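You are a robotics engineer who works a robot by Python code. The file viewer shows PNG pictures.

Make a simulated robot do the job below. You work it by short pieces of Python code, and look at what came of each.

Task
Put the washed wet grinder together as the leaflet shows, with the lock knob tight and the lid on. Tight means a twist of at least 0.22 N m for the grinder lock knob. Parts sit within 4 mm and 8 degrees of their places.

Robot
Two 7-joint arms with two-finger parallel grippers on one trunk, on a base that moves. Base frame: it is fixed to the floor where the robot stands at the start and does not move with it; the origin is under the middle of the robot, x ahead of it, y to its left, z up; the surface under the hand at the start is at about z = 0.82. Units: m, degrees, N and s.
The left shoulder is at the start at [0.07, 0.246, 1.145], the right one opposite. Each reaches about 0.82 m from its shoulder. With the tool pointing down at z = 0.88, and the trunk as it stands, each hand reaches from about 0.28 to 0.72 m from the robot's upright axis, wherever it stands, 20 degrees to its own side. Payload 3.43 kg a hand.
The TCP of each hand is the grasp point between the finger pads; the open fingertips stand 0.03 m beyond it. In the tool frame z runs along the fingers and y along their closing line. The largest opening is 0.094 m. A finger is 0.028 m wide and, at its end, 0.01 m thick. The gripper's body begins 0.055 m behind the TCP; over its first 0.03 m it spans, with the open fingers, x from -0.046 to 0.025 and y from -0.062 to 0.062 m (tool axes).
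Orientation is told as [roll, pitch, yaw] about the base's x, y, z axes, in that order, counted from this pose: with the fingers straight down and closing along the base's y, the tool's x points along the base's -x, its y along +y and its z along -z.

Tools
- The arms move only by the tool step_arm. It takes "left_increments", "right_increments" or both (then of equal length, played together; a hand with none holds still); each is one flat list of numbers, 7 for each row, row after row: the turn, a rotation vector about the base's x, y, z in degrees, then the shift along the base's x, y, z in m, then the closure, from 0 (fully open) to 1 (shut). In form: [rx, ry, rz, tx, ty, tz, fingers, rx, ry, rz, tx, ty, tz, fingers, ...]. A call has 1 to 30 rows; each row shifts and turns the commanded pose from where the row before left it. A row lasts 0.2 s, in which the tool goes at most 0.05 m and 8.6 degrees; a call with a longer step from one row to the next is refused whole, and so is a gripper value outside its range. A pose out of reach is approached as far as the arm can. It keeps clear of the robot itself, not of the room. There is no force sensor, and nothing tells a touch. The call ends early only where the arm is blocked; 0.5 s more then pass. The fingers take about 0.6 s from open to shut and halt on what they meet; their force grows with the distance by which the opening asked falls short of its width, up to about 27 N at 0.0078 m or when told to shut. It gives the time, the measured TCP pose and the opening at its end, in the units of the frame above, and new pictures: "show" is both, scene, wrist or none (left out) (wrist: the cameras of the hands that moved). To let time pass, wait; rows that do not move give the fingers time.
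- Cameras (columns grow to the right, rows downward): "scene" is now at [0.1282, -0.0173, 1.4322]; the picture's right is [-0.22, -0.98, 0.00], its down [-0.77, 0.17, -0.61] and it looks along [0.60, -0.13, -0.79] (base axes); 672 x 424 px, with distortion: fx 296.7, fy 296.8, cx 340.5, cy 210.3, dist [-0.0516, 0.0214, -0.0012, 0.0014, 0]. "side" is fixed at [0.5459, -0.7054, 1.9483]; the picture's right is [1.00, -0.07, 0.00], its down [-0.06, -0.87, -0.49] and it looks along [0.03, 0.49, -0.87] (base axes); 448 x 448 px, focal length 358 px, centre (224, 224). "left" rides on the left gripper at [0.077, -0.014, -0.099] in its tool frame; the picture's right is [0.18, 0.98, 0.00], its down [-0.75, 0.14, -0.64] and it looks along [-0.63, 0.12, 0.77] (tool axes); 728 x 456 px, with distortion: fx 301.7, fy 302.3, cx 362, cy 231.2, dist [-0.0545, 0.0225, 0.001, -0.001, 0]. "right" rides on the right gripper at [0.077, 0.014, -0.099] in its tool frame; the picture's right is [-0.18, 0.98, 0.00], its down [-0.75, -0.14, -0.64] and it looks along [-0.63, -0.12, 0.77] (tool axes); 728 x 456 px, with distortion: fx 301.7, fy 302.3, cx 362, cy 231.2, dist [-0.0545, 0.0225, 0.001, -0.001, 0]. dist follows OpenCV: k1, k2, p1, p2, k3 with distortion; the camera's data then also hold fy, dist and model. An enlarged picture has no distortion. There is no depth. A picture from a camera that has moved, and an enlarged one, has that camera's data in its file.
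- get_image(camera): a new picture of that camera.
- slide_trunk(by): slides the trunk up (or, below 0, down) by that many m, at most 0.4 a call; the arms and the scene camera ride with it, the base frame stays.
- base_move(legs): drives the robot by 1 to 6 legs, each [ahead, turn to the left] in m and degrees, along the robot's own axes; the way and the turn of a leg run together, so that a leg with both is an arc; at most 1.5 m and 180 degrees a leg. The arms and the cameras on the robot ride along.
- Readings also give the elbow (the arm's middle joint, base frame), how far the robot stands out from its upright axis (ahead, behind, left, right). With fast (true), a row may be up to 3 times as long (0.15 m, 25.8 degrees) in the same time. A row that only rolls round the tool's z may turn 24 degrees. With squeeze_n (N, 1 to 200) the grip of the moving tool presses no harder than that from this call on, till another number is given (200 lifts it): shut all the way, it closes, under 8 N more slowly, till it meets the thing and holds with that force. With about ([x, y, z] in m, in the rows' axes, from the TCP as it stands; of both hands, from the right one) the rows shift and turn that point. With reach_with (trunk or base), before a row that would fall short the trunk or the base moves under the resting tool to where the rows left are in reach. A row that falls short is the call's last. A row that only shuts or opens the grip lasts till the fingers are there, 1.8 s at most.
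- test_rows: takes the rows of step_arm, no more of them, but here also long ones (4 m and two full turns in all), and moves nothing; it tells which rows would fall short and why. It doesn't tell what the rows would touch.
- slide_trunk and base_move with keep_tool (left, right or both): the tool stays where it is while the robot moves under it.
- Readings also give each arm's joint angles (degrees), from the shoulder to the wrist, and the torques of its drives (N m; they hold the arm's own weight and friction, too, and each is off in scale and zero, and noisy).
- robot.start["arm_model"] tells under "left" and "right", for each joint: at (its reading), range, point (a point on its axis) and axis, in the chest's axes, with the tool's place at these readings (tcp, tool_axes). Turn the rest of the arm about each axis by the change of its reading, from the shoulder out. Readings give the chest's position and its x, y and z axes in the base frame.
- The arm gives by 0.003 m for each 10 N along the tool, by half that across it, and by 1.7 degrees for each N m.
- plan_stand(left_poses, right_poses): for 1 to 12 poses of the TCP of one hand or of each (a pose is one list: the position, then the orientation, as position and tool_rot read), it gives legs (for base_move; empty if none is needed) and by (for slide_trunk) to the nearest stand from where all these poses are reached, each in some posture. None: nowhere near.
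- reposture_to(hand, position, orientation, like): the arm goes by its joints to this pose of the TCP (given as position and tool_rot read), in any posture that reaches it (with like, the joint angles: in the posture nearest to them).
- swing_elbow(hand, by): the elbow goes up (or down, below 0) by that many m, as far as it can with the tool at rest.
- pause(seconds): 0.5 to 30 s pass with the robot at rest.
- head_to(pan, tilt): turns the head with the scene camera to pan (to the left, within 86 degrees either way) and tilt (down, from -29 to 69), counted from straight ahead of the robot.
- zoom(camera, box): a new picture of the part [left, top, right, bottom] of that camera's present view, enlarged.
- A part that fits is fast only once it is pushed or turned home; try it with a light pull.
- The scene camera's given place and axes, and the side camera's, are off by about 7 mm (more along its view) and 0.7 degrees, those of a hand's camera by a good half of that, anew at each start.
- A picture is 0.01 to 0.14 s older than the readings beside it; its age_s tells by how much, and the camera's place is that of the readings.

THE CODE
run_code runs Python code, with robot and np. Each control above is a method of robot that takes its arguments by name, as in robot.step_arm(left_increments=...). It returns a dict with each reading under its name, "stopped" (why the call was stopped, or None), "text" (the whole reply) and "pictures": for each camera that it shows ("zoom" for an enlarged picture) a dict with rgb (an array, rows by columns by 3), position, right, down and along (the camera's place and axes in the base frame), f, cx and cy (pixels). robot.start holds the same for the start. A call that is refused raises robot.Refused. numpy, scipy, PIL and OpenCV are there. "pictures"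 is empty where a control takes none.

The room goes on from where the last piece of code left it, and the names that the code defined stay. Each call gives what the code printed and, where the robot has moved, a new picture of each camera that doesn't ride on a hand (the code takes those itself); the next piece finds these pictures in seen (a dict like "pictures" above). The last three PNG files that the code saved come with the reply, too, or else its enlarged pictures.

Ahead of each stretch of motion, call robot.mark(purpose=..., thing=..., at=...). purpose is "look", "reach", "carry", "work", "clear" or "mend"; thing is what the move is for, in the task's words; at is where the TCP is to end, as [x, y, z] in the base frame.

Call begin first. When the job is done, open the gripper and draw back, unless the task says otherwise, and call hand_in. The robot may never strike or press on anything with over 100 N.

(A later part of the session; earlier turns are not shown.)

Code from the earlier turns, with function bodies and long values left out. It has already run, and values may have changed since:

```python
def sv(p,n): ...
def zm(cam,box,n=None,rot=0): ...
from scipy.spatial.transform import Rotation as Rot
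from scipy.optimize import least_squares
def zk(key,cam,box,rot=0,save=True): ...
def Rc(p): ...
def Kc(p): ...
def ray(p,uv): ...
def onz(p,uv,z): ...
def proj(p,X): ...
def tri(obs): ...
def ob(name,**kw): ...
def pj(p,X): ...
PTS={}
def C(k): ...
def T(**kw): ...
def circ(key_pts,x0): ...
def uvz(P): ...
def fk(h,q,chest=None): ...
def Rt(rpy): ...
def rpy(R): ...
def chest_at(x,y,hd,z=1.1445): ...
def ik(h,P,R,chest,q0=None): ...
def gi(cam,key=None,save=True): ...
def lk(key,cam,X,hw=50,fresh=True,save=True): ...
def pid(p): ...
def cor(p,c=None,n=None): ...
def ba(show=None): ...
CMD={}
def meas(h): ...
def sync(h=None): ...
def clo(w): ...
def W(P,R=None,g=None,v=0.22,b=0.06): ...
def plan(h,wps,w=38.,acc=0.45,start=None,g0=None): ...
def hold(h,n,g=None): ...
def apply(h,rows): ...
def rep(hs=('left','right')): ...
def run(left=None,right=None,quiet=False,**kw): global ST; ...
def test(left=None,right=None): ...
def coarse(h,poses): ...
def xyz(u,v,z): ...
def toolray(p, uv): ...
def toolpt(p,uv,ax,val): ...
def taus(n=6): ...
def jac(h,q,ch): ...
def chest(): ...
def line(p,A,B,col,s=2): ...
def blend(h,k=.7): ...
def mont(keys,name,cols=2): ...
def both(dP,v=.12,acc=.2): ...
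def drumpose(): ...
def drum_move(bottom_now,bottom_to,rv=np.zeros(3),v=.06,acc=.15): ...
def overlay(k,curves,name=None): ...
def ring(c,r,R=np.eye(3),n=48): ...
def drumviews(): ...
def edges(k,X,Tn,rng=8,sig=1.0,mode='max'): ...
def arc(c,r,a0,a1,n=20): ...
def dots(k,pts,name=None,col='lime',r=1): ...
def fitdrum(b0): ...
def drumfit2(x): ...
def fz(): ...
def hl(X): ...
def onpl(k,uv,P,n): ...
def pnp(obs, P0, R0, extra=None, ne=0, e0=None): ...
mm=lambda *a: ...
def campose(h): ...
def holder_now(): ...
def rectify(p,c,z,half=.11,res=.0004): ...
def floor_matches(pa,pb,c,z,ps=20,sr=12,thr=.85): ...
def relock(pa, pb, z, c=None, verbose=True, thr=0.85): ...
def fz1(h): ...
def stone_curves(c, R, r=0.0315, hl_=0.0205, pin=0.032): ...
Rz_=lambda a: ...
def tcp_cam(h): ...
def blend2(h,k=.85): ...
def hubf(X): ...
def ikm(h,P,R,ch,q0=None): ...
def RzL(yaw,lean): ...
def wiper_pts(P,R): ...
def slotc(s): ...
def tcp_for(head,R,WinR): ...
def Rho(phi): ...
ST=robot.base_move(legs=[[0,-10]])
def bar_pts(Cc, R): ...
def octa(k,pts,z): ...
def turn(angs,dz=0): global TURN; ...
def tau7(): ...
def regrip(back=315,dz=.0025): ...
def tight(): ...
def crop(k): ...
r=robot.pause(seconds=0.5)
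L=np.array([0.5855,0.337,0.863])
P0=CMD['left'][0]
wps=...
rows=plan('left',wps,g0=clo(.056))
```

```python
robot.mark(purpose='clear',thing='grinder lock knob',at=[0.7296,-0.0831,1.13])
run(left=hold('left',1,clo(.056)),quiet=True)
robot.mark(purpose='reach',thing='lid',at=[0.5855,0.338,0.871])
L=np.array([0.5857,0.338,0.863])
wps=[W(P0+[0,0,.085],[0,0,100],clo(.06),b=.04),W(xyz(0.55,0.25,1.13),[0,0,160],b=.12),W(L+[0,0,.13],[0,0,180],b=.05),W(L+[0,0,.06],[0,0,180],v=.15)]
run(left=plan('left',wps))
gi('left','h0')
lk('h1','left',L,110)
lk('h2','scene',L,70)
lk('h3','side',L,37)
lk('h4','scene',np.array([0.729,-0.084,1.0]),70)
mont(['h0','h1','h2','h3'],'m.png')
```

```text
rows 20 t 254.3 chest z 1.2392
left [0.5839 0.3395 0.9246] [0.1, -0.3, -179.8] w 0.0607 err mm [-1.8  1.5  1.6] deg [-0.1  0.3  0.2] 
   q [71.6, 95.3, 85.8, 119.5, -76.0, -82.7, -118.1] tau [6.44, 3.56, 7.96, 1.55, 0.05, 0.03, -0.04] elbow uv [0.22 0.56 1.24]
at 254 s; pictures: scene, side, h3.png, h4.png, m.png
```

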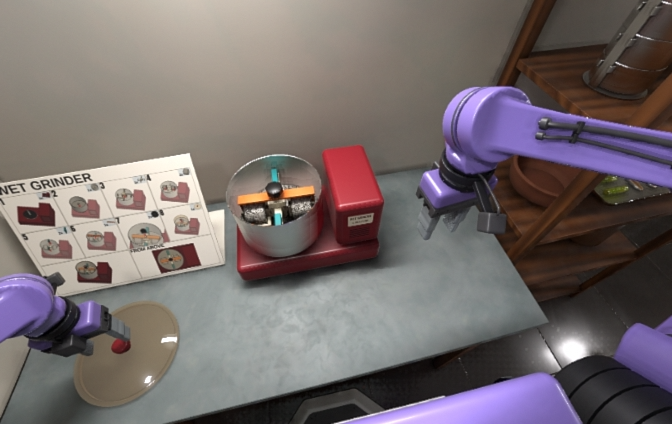

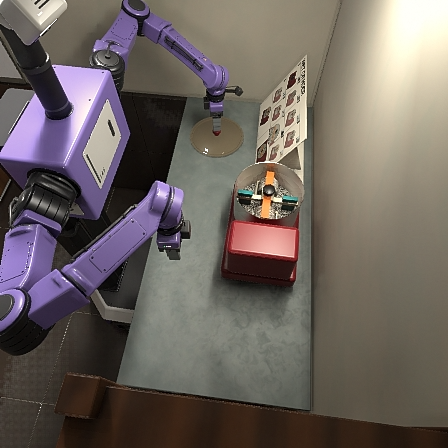

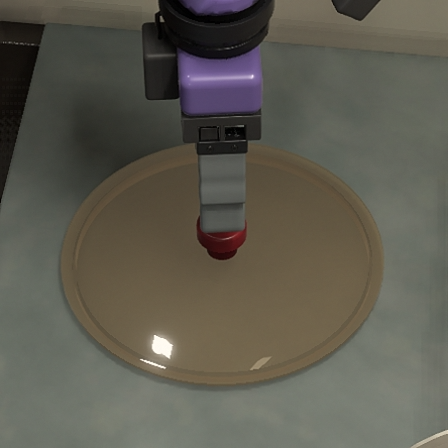

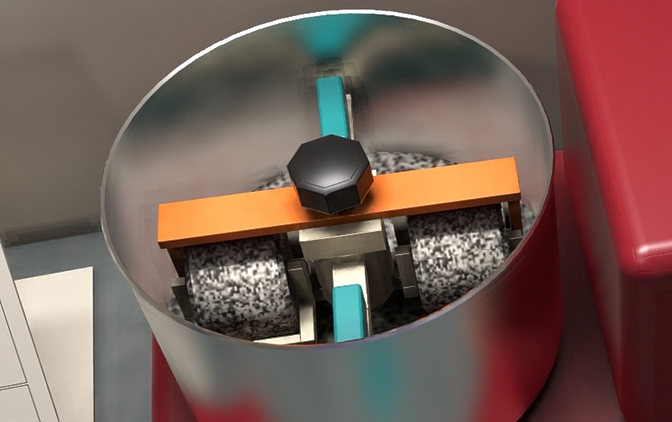

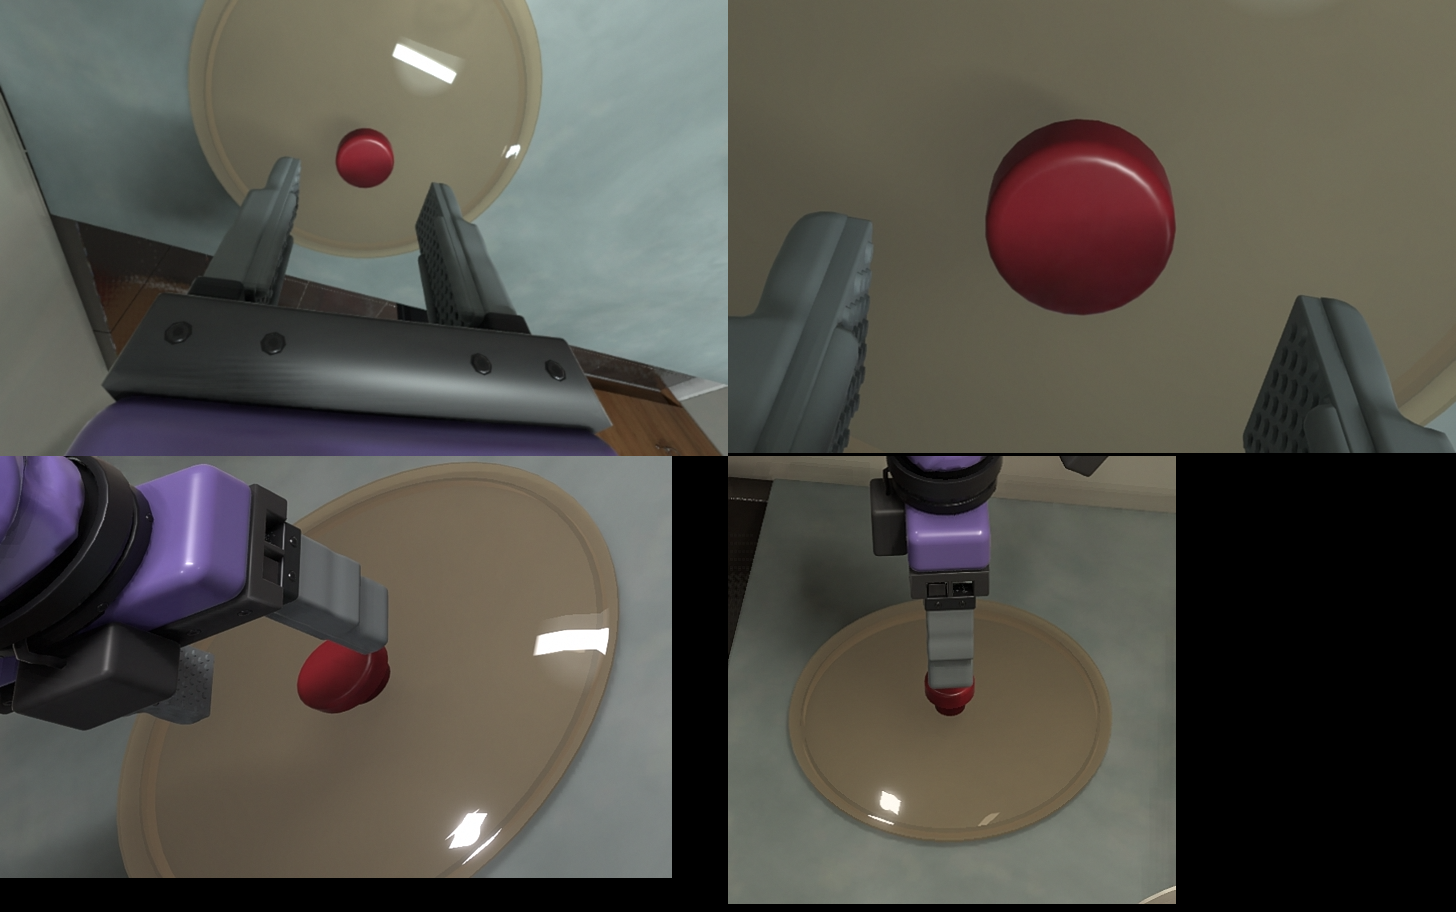

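```python
print(T(h1=(352,234),h2=(329.5,219),l1=(221.5,197)))
print(T(h1=(352,234),l1=(221.5,197)))
for z in (.86,.863,.866): print(z,onz(C('h1'),(352,234),z), np.linalg.norm(onz(C('h1'),(258,228),z-.002)-onz(C('h1'),(447,228),z-.002)))
# lid outer rim from several cameras
def fitring(keys,x0,rng=5,it=3,a0=0,a1=355,n=72,thr=3,fix=None,verbose=True):
    x=np.array(x0,float)
    for _ in range(it):
        obs=[]
        for k in keys:
            X,Tn=arc(x[:3],x[3],a0,a1,n); uv,nn,w=edges(k,X,Tn,rng=rng); m=w>thr; obs.append((k,m,uv,nn))
        def res(y):
            y=np.array(y)
            if fix: 
                for i,v in fix.items(): y[i]=v
            out=[]
            for k,m,uv,nn in obs:
                X,Tn=arc(y[:3],y[3],a0,a1,n); out.append(((pj(C(k),X)-uv)*nn).sum(1)[m])
            return np.concatenate(out)
        s=least_squares(res,x,loss='cauchy',f_scale=.7,x_scale=1e-3); x=s.x
        if fix:
            for i,v in fix.items(): x[i]=v
    if verbose: print(keys,np.round(x,4),'n',len(s.fun),'med',np.round(np.median(np.abs(s.fun)),2))
    return x
xl=fitring(['h0','h2','h3'],[0.5857,0.338,0.831,0.112],rng=7)
overlay('h0',[(ring(xl[:3],xl[3]),'red')],'o1.png')
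lk('h5','side',np.array([0.729,-0.084,1.03]),42)
xd=fitring(['h4','h5'],[0.729,-0.084,1.037,0.108],rng=5)
overlay('h4',[(ring(xd[:3],xd[3]),'red')],'o2.png')
overlay('h5',[(ring(xd[:3],xd[3]),'red')],'o3.png')
print(meas('left'),tcp_cam('left'))
```

```text
(array([0.5847, 0.3402, 0.8618]), array([0.6, 1. , 1.3]))
(array([0.5852, 0.3396, 0.8625]), array([0.8, 0.8]))
0.86 [0.5832 0.3397 0.86  ] 0.034158139128521975
0.863 [0.5847 0.34   0.863 ] 0.03351836482774599
0.866 [0.5863 0.3403 0.866 ] 0.03287859052697012
['h0', 'h2', 'h3'] [0.5861 0.3388 0.8273 0.1111] n 159 med 0.84
['h4', 'h5'] [ 0.7279 -0.0853  1.0382  0.1067] n 141 med 1.08
(array([0.5839, 0.3395, 0.9246]), array([[ 1.    ,  0.0035, -0.0052],
       [ 0.0035, -1.    , -0.0018],
       [-0.0052,  0.0017, -1.    ]])) (array([0.5844, 0.341 , 0.9239]), array([[ 1.    ,  0.0021, -0.0052],
       [ 0.0021, -1.    ,  0.0005],
       [-0.0052, -0.0005, -1.    ]]))
at 254 s; pictures: h5.png, o2.png, o3.png
```

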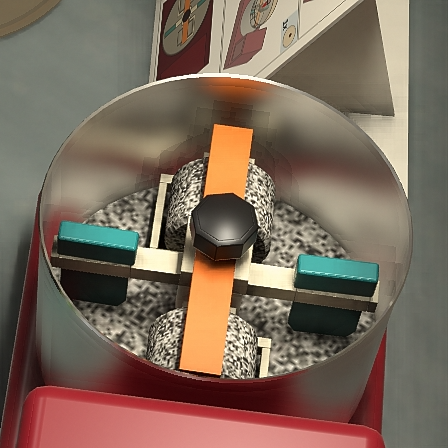

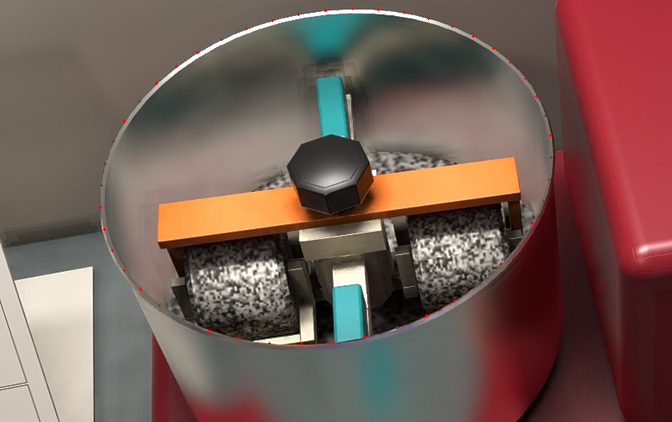

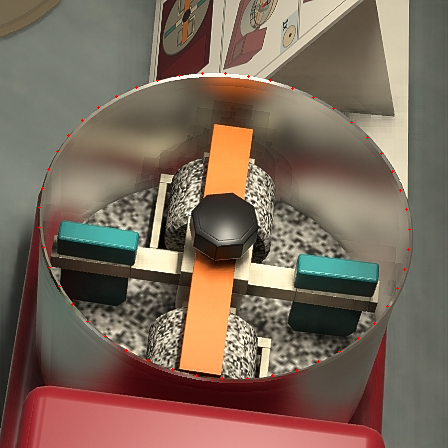

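```python
robot.mark(purpose='reach',thing='lid',at=[0.585,0.339,0.871])
P,R=CMD['left']
run(left=plan('left',[W(P+[0.0003,-0.0005,-0.0535],R,clo(.05),v=.12)]))
run(left=hold('left',1,1.))
gi('left','h0'); lk('h1','left',L,110); lk('h2','scene',L,70); lk('h3','side',L,37)
print(fz1('left'))
mont(['h0','h1','h2','h3'],'m.png')
```

```text
rows 4 t 255.9 chest z 1.2392
left [0.585  0.3394 0.8695] [-0.4, -0.1, -179.8] w 0.0505 err mm [-1.   1.9  0. ] deg [0.4 0.1 0.2] 
   q [68.5, 90.2, 80.1, 114.7, -84.1, -73.0, -119.2] tau [7.33, 3.46, 7.82, 1.85, 0.06, -0.05, 0.05] elbow uv [0.24 0.56 1.23]
rows 1 t 256.7 chest z 1.2392
left [0.5852 0.3396 0.8697] [-0.3, -0.2, -179.7] w 0.0327 err mm [-0.8  2.1  0.2] deg [0.3 0.2 0.3] 
   q [68.6, 90.1, 80.1, 114.7, -83.9, -73.1, -119.3] tau [7.27, 3.35, 7.61, 1.14, 0.2, 0.1, -0.02] elbow uv [0.25 0.56 1.22]
25.8
at 257 s; pictures: scene, side, h2.png, h3.png, m.png
```

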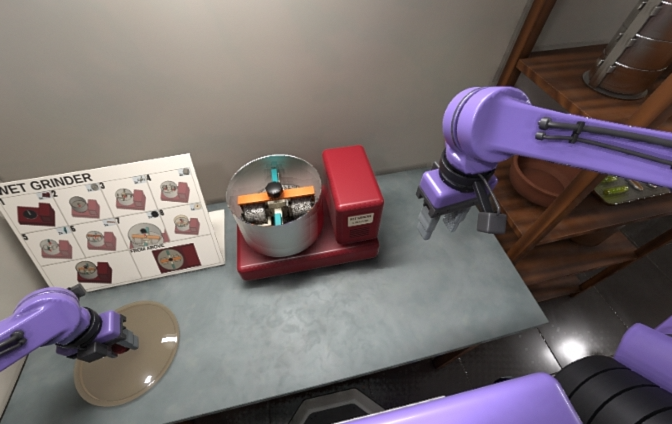

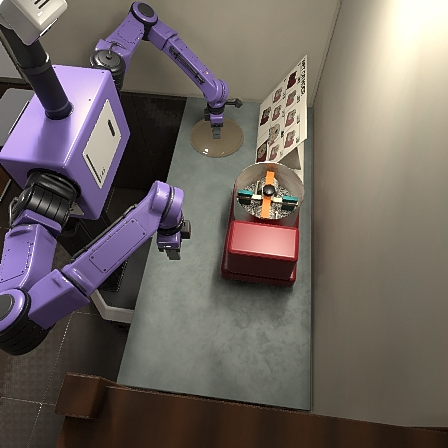

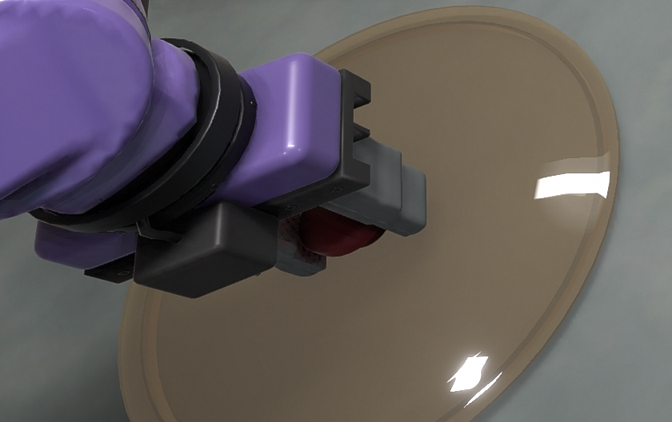

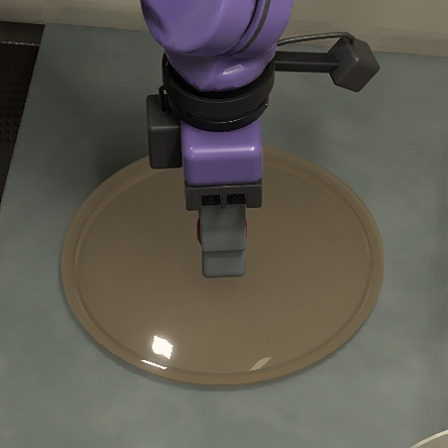

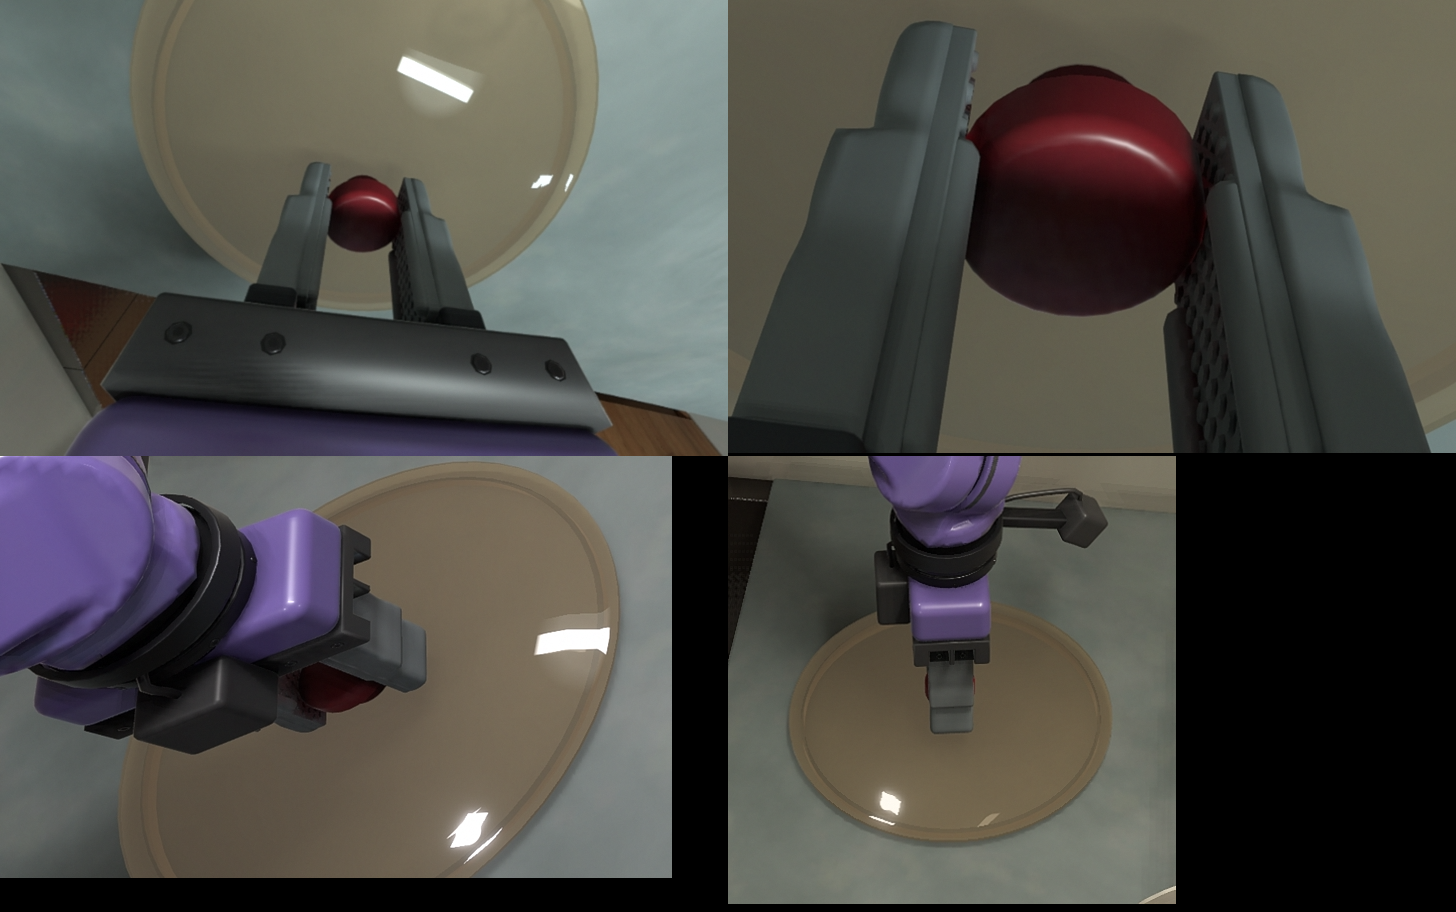

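```python
Pg,Rg=meas('left'); Pg2,Rg2=tcp_cam('left')
xl2=fitring(['h0'],[0.5855,0.339,0.8273,0.1111],rng=6,fix={3:0.1111})
print('lid in tool',Rg2.T@(xl2[:3]-Pg2))
robot.mark(purpose='carry',thing='lid',at=[0.7295,-0.084,1.082])
P,R=CMD['left']
D=np.array([0.730,-0.0845,0])
wps=[W(P+[0,0,.11],R,1.,v=.18,b=.06),W(xyz(0.54,0.24,1.145),R,b=.1),W(D+[0,0,1.14],R,b=.04),W(D+[0,0,1.100],R,v=.1)]
rows=plan('left',wps,acc=.35); test(left=rows)
run(left=rows)
X=np.array([0.729,-0.084,1.045])
gi('left','h0'); lk('h1','right',X,110); lk('h2','scene',X,70); lk('h3','side',X,42)
print(fz1('left'))
mont(['h0','h1','h2','h3'],'m.png')
```

```text
['h0'] [0.5852 0.34   0.8291 0.1111] n 47 med 0.19
lid in tool [-0.0005 -0.0001  0.04  ]
19 rows: every row is in reach
rows 19 t 261.1 chest z 1.2409
left [ 0.7295 -0.0841  1.1011] [0.0, -0.2, -179.8] w 0.0327 err mm [-0.5  0.4  1.1] deg [-0.   0.2  0.2] 
   q [86.8, 11.0, 104.8, 62.0, -54.7, -126.4, -73.4] tau [19.1, -1.13, 7.63, 1.92, -0.02, 0.01, -0.03] elbow uv [0.5  0.29 1.23]
33.7
at 261 s; pictures: scene, side, h2.png, h3.png, m.png
```

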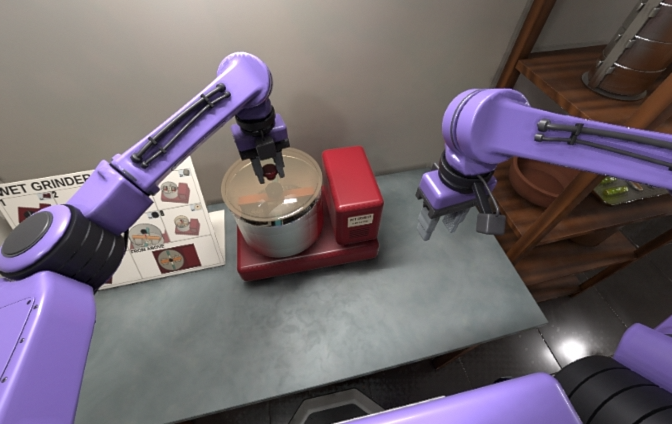

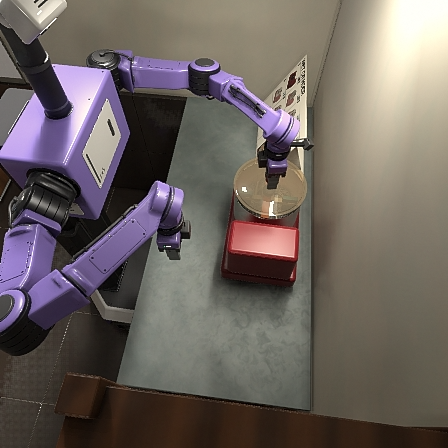

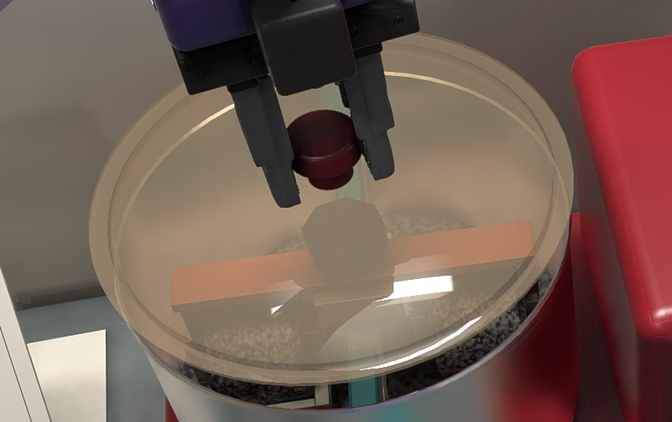

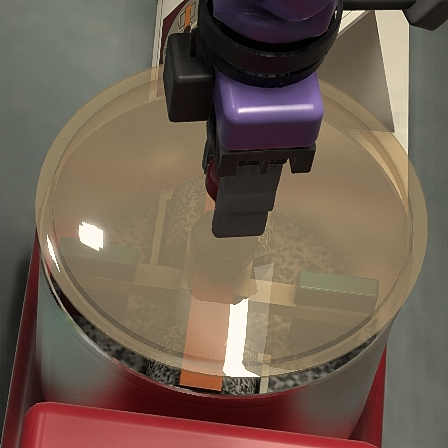

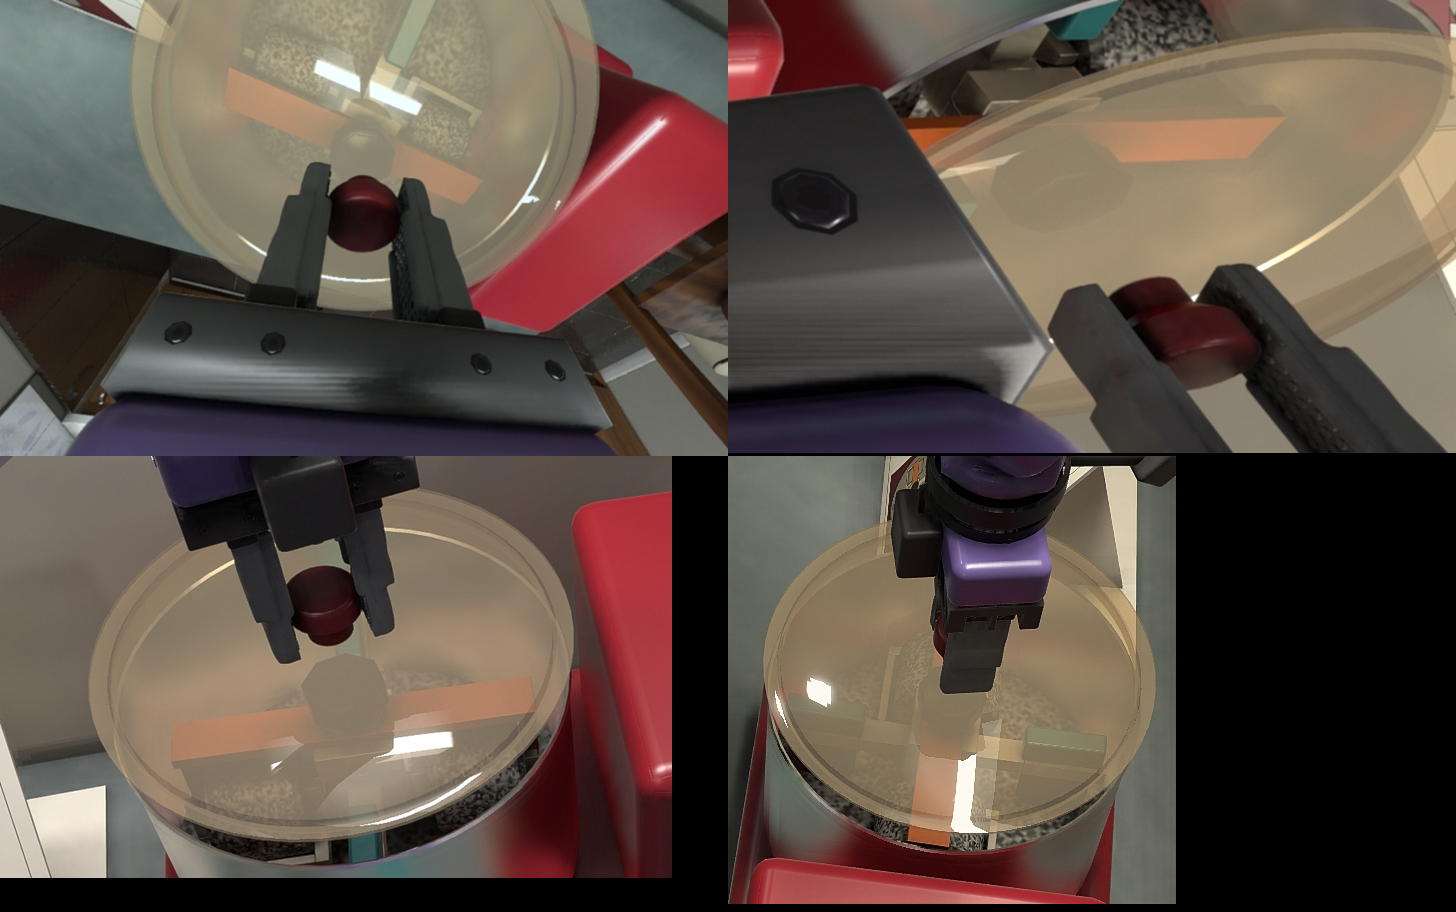

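```python
xa=fitring(['h2','h3'],[0.729,-0.084,1.060,0.1115],rng=5)
xb=fitring(['h2'],[0.729,-0.084,1.060,0.1115],rng=5,fix={2:xa[2]})
xc=fitring(['h3'],[0.729,-0.084,1.060,0.1115],rng=5,fix={2:xa[2]})
xe=fitring(['h4'],xd,rng=4,fix={2:xd[2]}); xf=fitring(['h5'],xd,rng=4,fix={2:xd[2]})
xh=fitring(['h0'],[0.729,-0.084,1.060,0.1111],rng=6,fix={3:0.1111})
Pc,Rc2=tcp_cam('left'); print('tcp cam',Pc,'lid in tool',Rc2.T@(xh[:3]-Pc))
overlay('h2',[(ring(xa[:3],xa[3]),'red'),(ring(xd[:3],xd[3]),'lime')],'o1.png')
overlay('h3',[(ring(xa[:3],xa[3]),'red'),(ring(xd[:3],xd[3]),'lime')],'o2.png')
overlay('h0',[(ring(xh[:3],xh[3]),'red'),(ring(np.r_[xh[:2],1.038],0.1067,n=90),'blue')],'o3.png')
```

```text
['h2', 'h3'] [ 0.7288 -0.0853  1.0628  0.1107] n 125 med 0.62
['h2'] [ 0.727  -0.0853  1.0628  0.1103] n 59 med 0.57
['h3'] [ 0.7289 -0.085   1.0628  0.1106] n 64 med 0.62
['h4'] [ 0.7278 -0.0854  1.0382  0.1067] n 50 med 0.27
['h5'] [ 0.7289 -0.0852  1.0382  0.1069] n 66 med 0.72
['h0'] [ 0.7287 -0.0849  1.0611  0.1111] n 46 med 0.29
tcp cam [ 0.7296 -0.0842  1.1013] lid in tool [-0.0008  0.0008  0.0403]
at 261 s; pictures: o1.png, o2.png, o3.png
```

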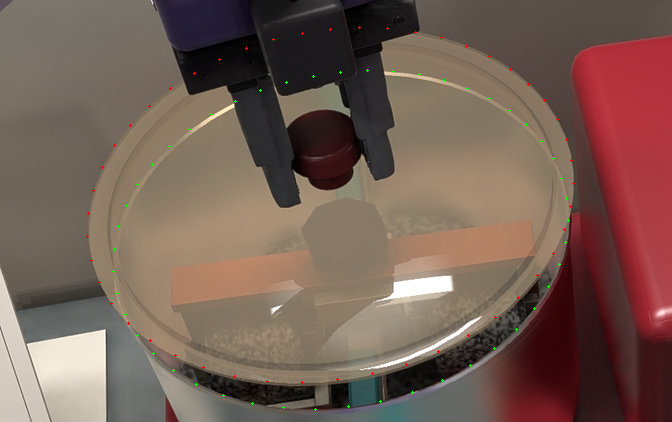

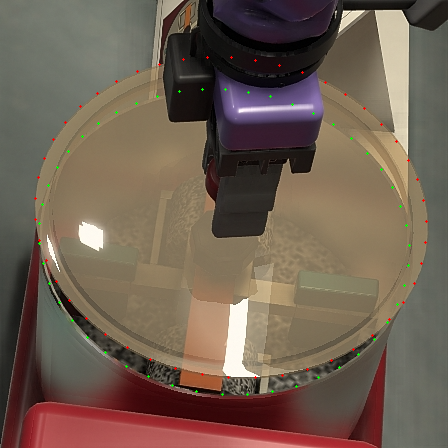

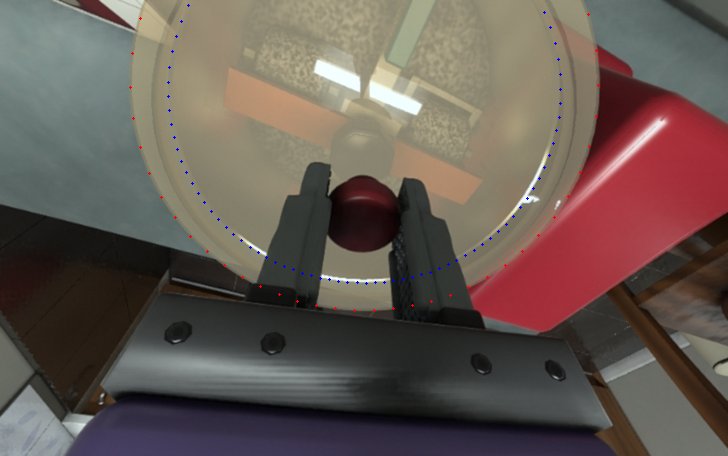

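```python
robot.mark(purpose='carry',thing='lid',at=[0.7295,-0.084,1.080])
P,R=CMD['left']
run(left=plan('left',[W(P+[0,0,-.017],R,1.,v=.04)],acc=.15),quiet=True)
def st(): print(np.round(meas('left')[0],4),np.round(CMD['left'][0],4),fz1('left'),ST['left_width'],ST['left_joint torques'])
st(); f0=fz1('left')
robot.mark(purpose='work',thing='lid',at=[0.7295,-0.084,1.078])
for i in range(4):
    run(left=np.array([[0,0,0,0,0,-.0025,1.]]),quiet=True); st()
    if fz1('left')<19: break
gi('left','h0'); lk('h1','right',X,110); lk('h2','scene',X,70); lk('h3','side',X,42)
mont(['h0','h1','h2','h3'],'m.png')
xa=fitring(['h2','h3'],[0.729,-0.085,1.041,0.111],rng=5)
```

```text
[ 0.7286 -0.0841  1.0837] [ 0.73   -0.0845  1.083 ] 33.7 0.0327 [19.15, -1.04, 7.66, 1.78, -0.01, 0.05, -0.1]
[ 0.7272 -0.0832  1.0797] [ 0.73   -0.0845  1.0805] 33.4 0.0327 [18.93, -0.59, 7.73, 2.31, 0.02, 0.06, -0.05]
[ 0.7275 -0.0848  1.0761] [ 0.73   -0.0845  1.078 ] 33.3 0.0327 [18.92, -1.27, 7.6, 1.73, 0.17, -0.07, -0.01]
[ 0.7274 -0.0849  1.076 ] [ 0.73   -0.0845  1.0755] 29.0 0.0327 [16.6, -0.62, 6.37, 1.52, 0.19, 0.22, -0.02]
[ 0.7274 -0.0849  1.076 ] [ 0.73   -0.0845  1.073 ] 22.8 0.0327 [13.17, 0.05, 4.85, 1.53, 0.28, 0.07, -0.09]
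['h2', 'h3'] [ 0.728  -0.0854  1.0391  0.1106] n 133 med 0.48
at 264 s; pictures: scene, side, h2.png, h3.png, m.png
```

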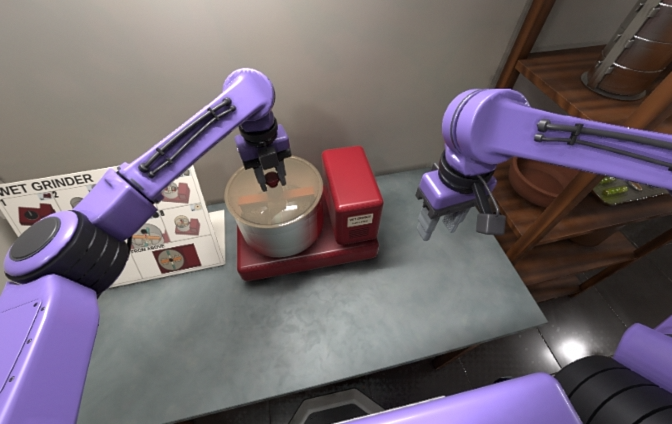

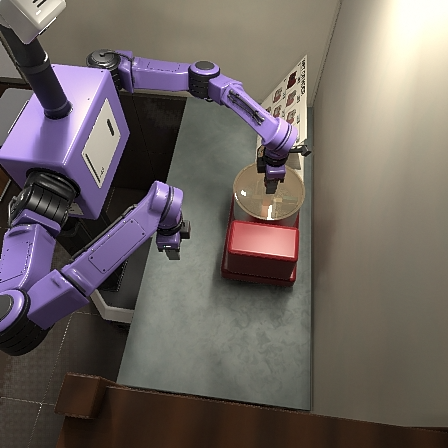

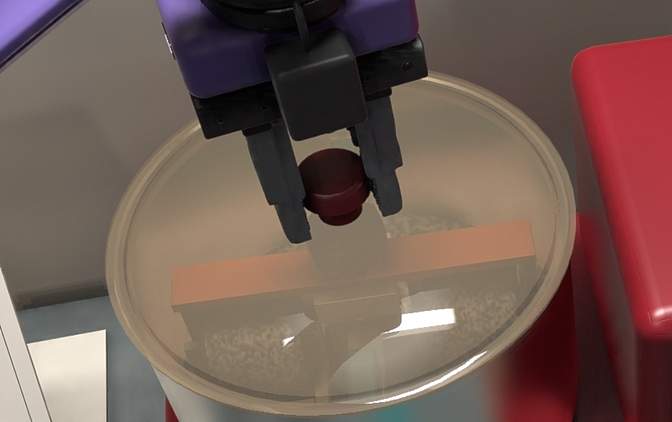

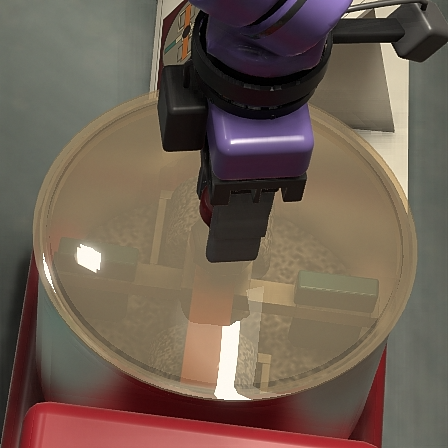

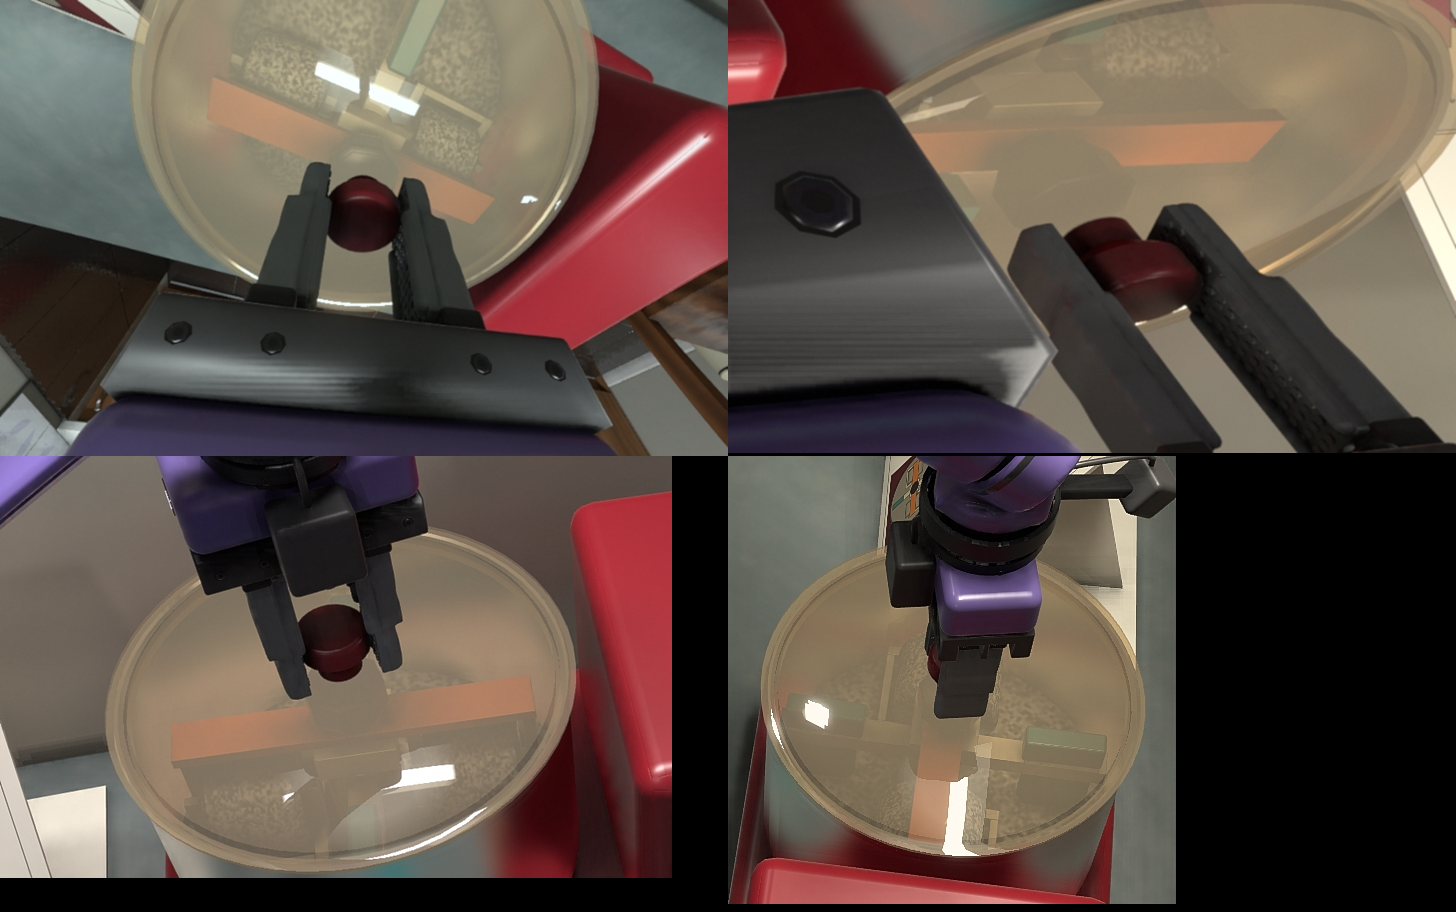

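```python
c=np.array([0.728,-0.0854,1.038])
lk('e1','scene',c+[-.108,0.01,0],28); lk('e2','scene',c+[0,.108,0],28); lk('e3','right',c+[-.1,0.04,0],50); lk('e4','side',c+[0,-.108,0],20)
mont(['e1','e2','e3','e4'],'m.png')
```

```text
at 264 s; pictures: e3.png, e4.png, m.png
```

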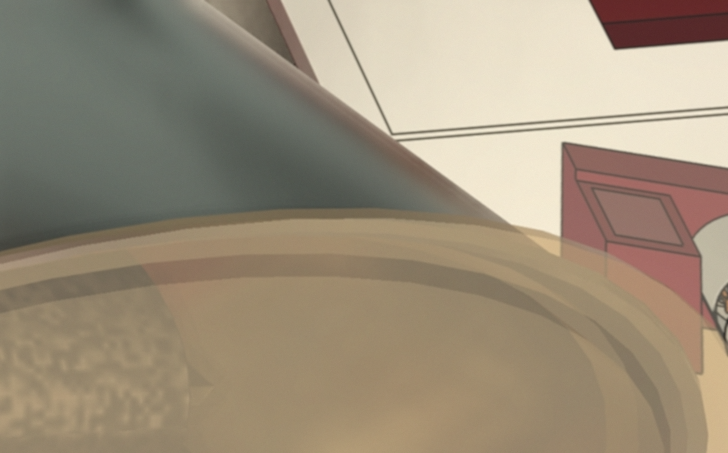

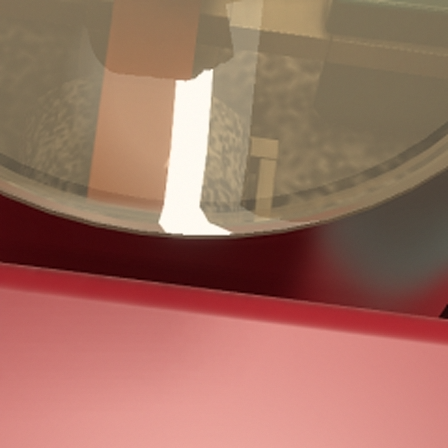

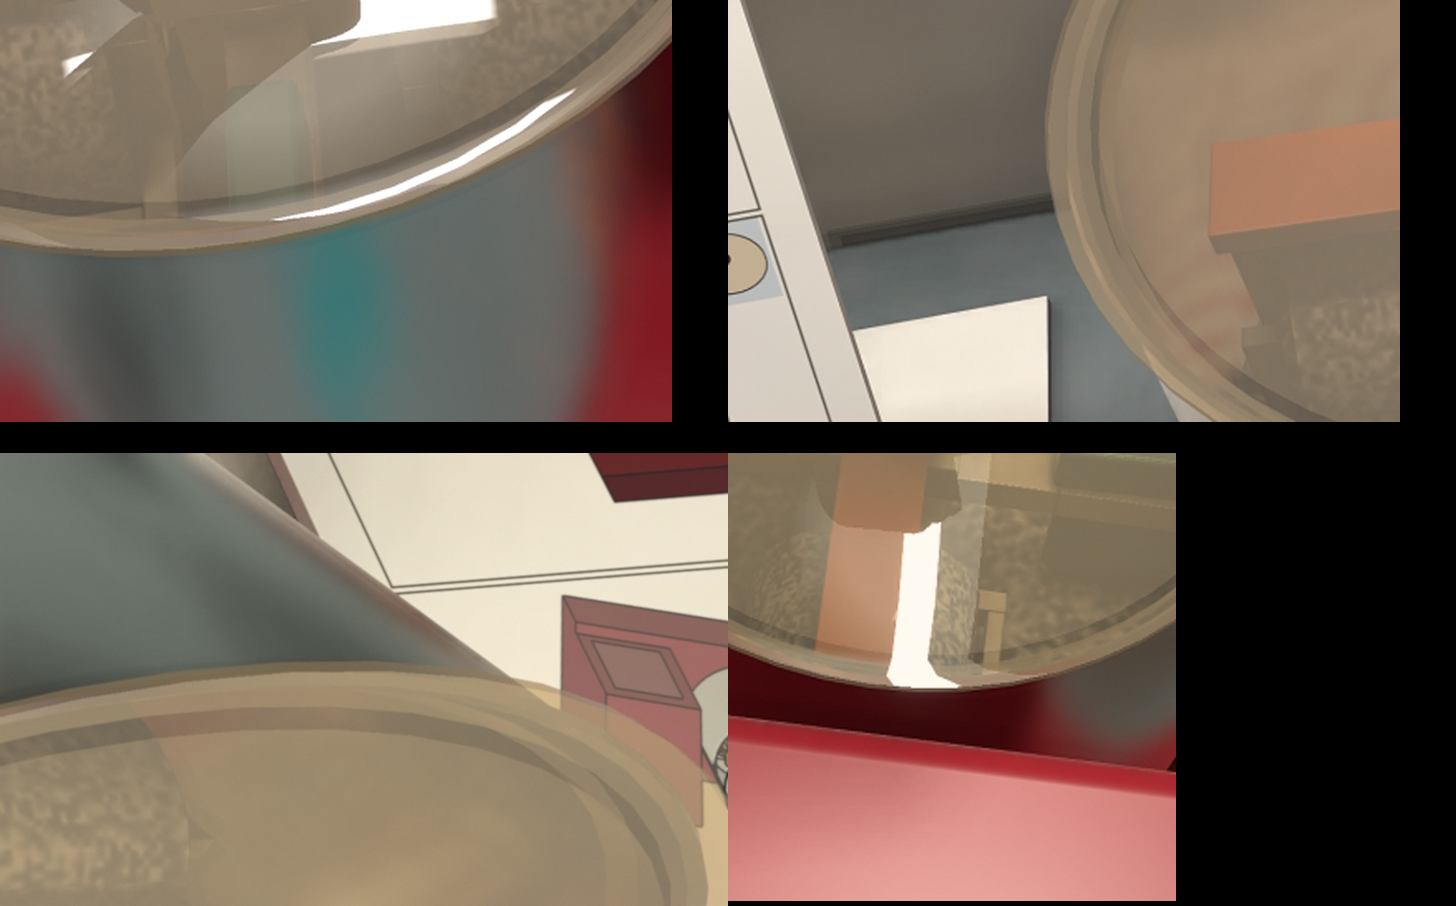

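```python
goal=xyz(0.55,0.17,1.17)
robot.mark(purpose='clear',thing='lid',at=[float(x) for x in goal])
run(left=np.array([[0,0,0,0,0,.0025,1.],[0,0,0,0,0,0,clo(.06)]]),quiet=True); print(ST['left_width'])
if ST['left_width']<0.05: run(left=hold('left',1,clo(.06)),quiet=True)
P,R=CMD['left']
run(left=plan('left',[W(P+[0,0,.075],R,clo(.075),v=.15,b=.035),W(goal,R,0.)]))
lk('f1','scene',c,75); lk('f2','side',c,45); lk('f3','right',c,110); lk('f4','scene',np.array([0.76,0.33,0.95]),120)
xa=fitring(['f1','f2'],[0.728,-0.0854,1.039,0.111],rng=5)
mont(['f1','f2','f3','f4'],'m.png')
```

```text
0.0599
rows 10 t 267.6 chest z 1.2409
left [0.5715 0.067  1.1706] [0.1, 0.1, -179.4] w 0.0918 err mm [-0.5  2.1  0.6] deg [-0.1 -0.1  0.6] 
   q [98.3, 50.2, 102.2, 118.6, -29.0, -130.1, -49.7] tau [13.2, -1.16, 7.84, -1.45, 0.2, -0.15, 0.02] elbow uv [0.42 0.47 1.28]
['f1', 'f2'] [ 0.7284 -0.0868  1.0387  0.1105] n 125 med 0.53
at 268 s; pictures: scene, side, f3.png, f4.png, m.png
```

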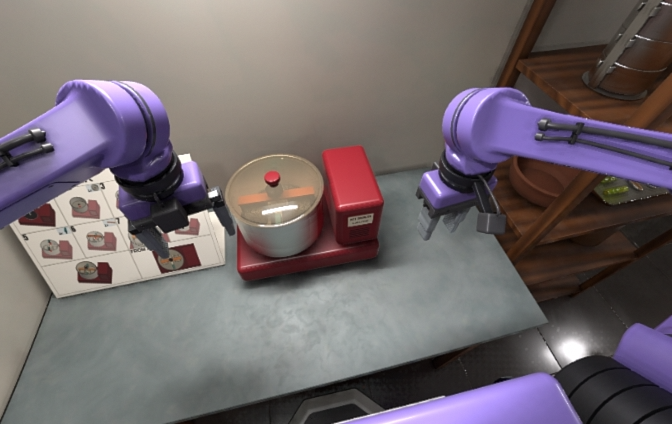

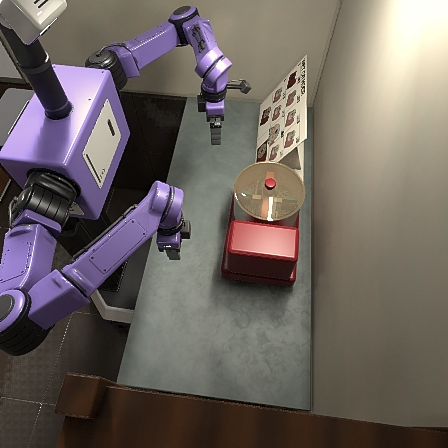

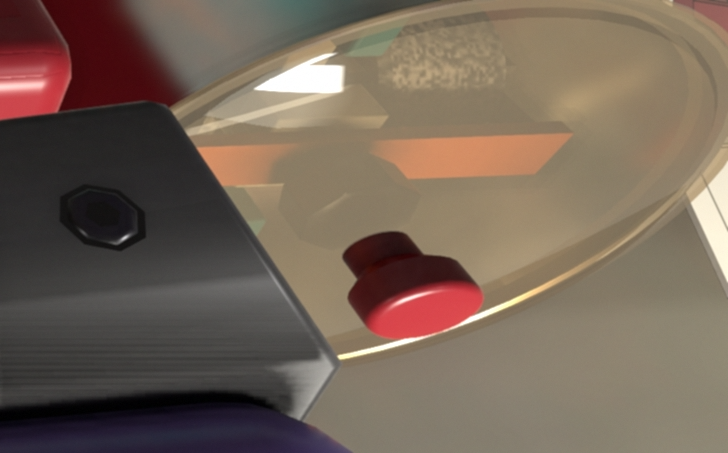

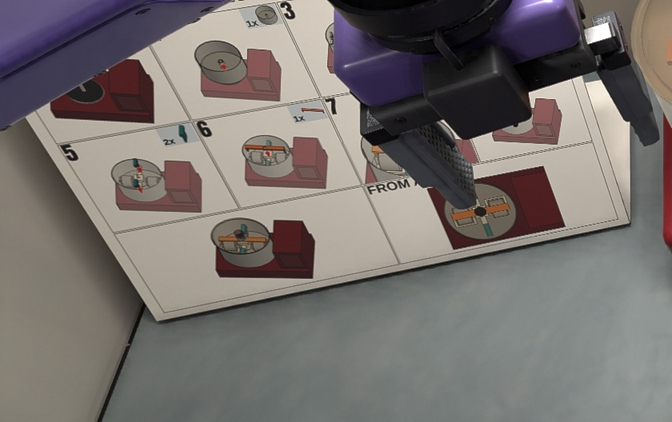

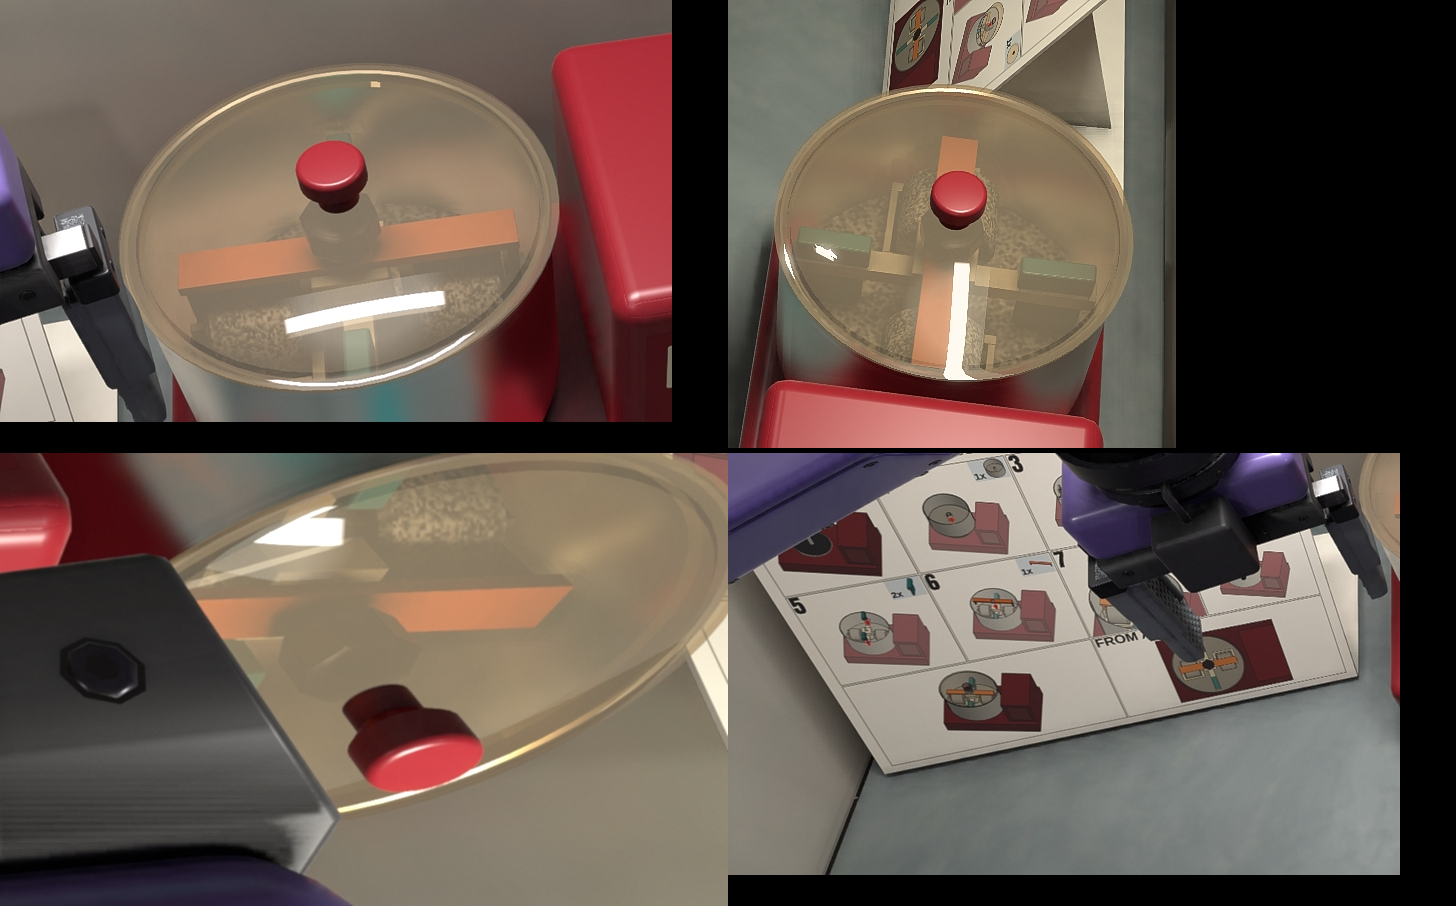

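Request:
hand_in()

```text
Handed in.
```

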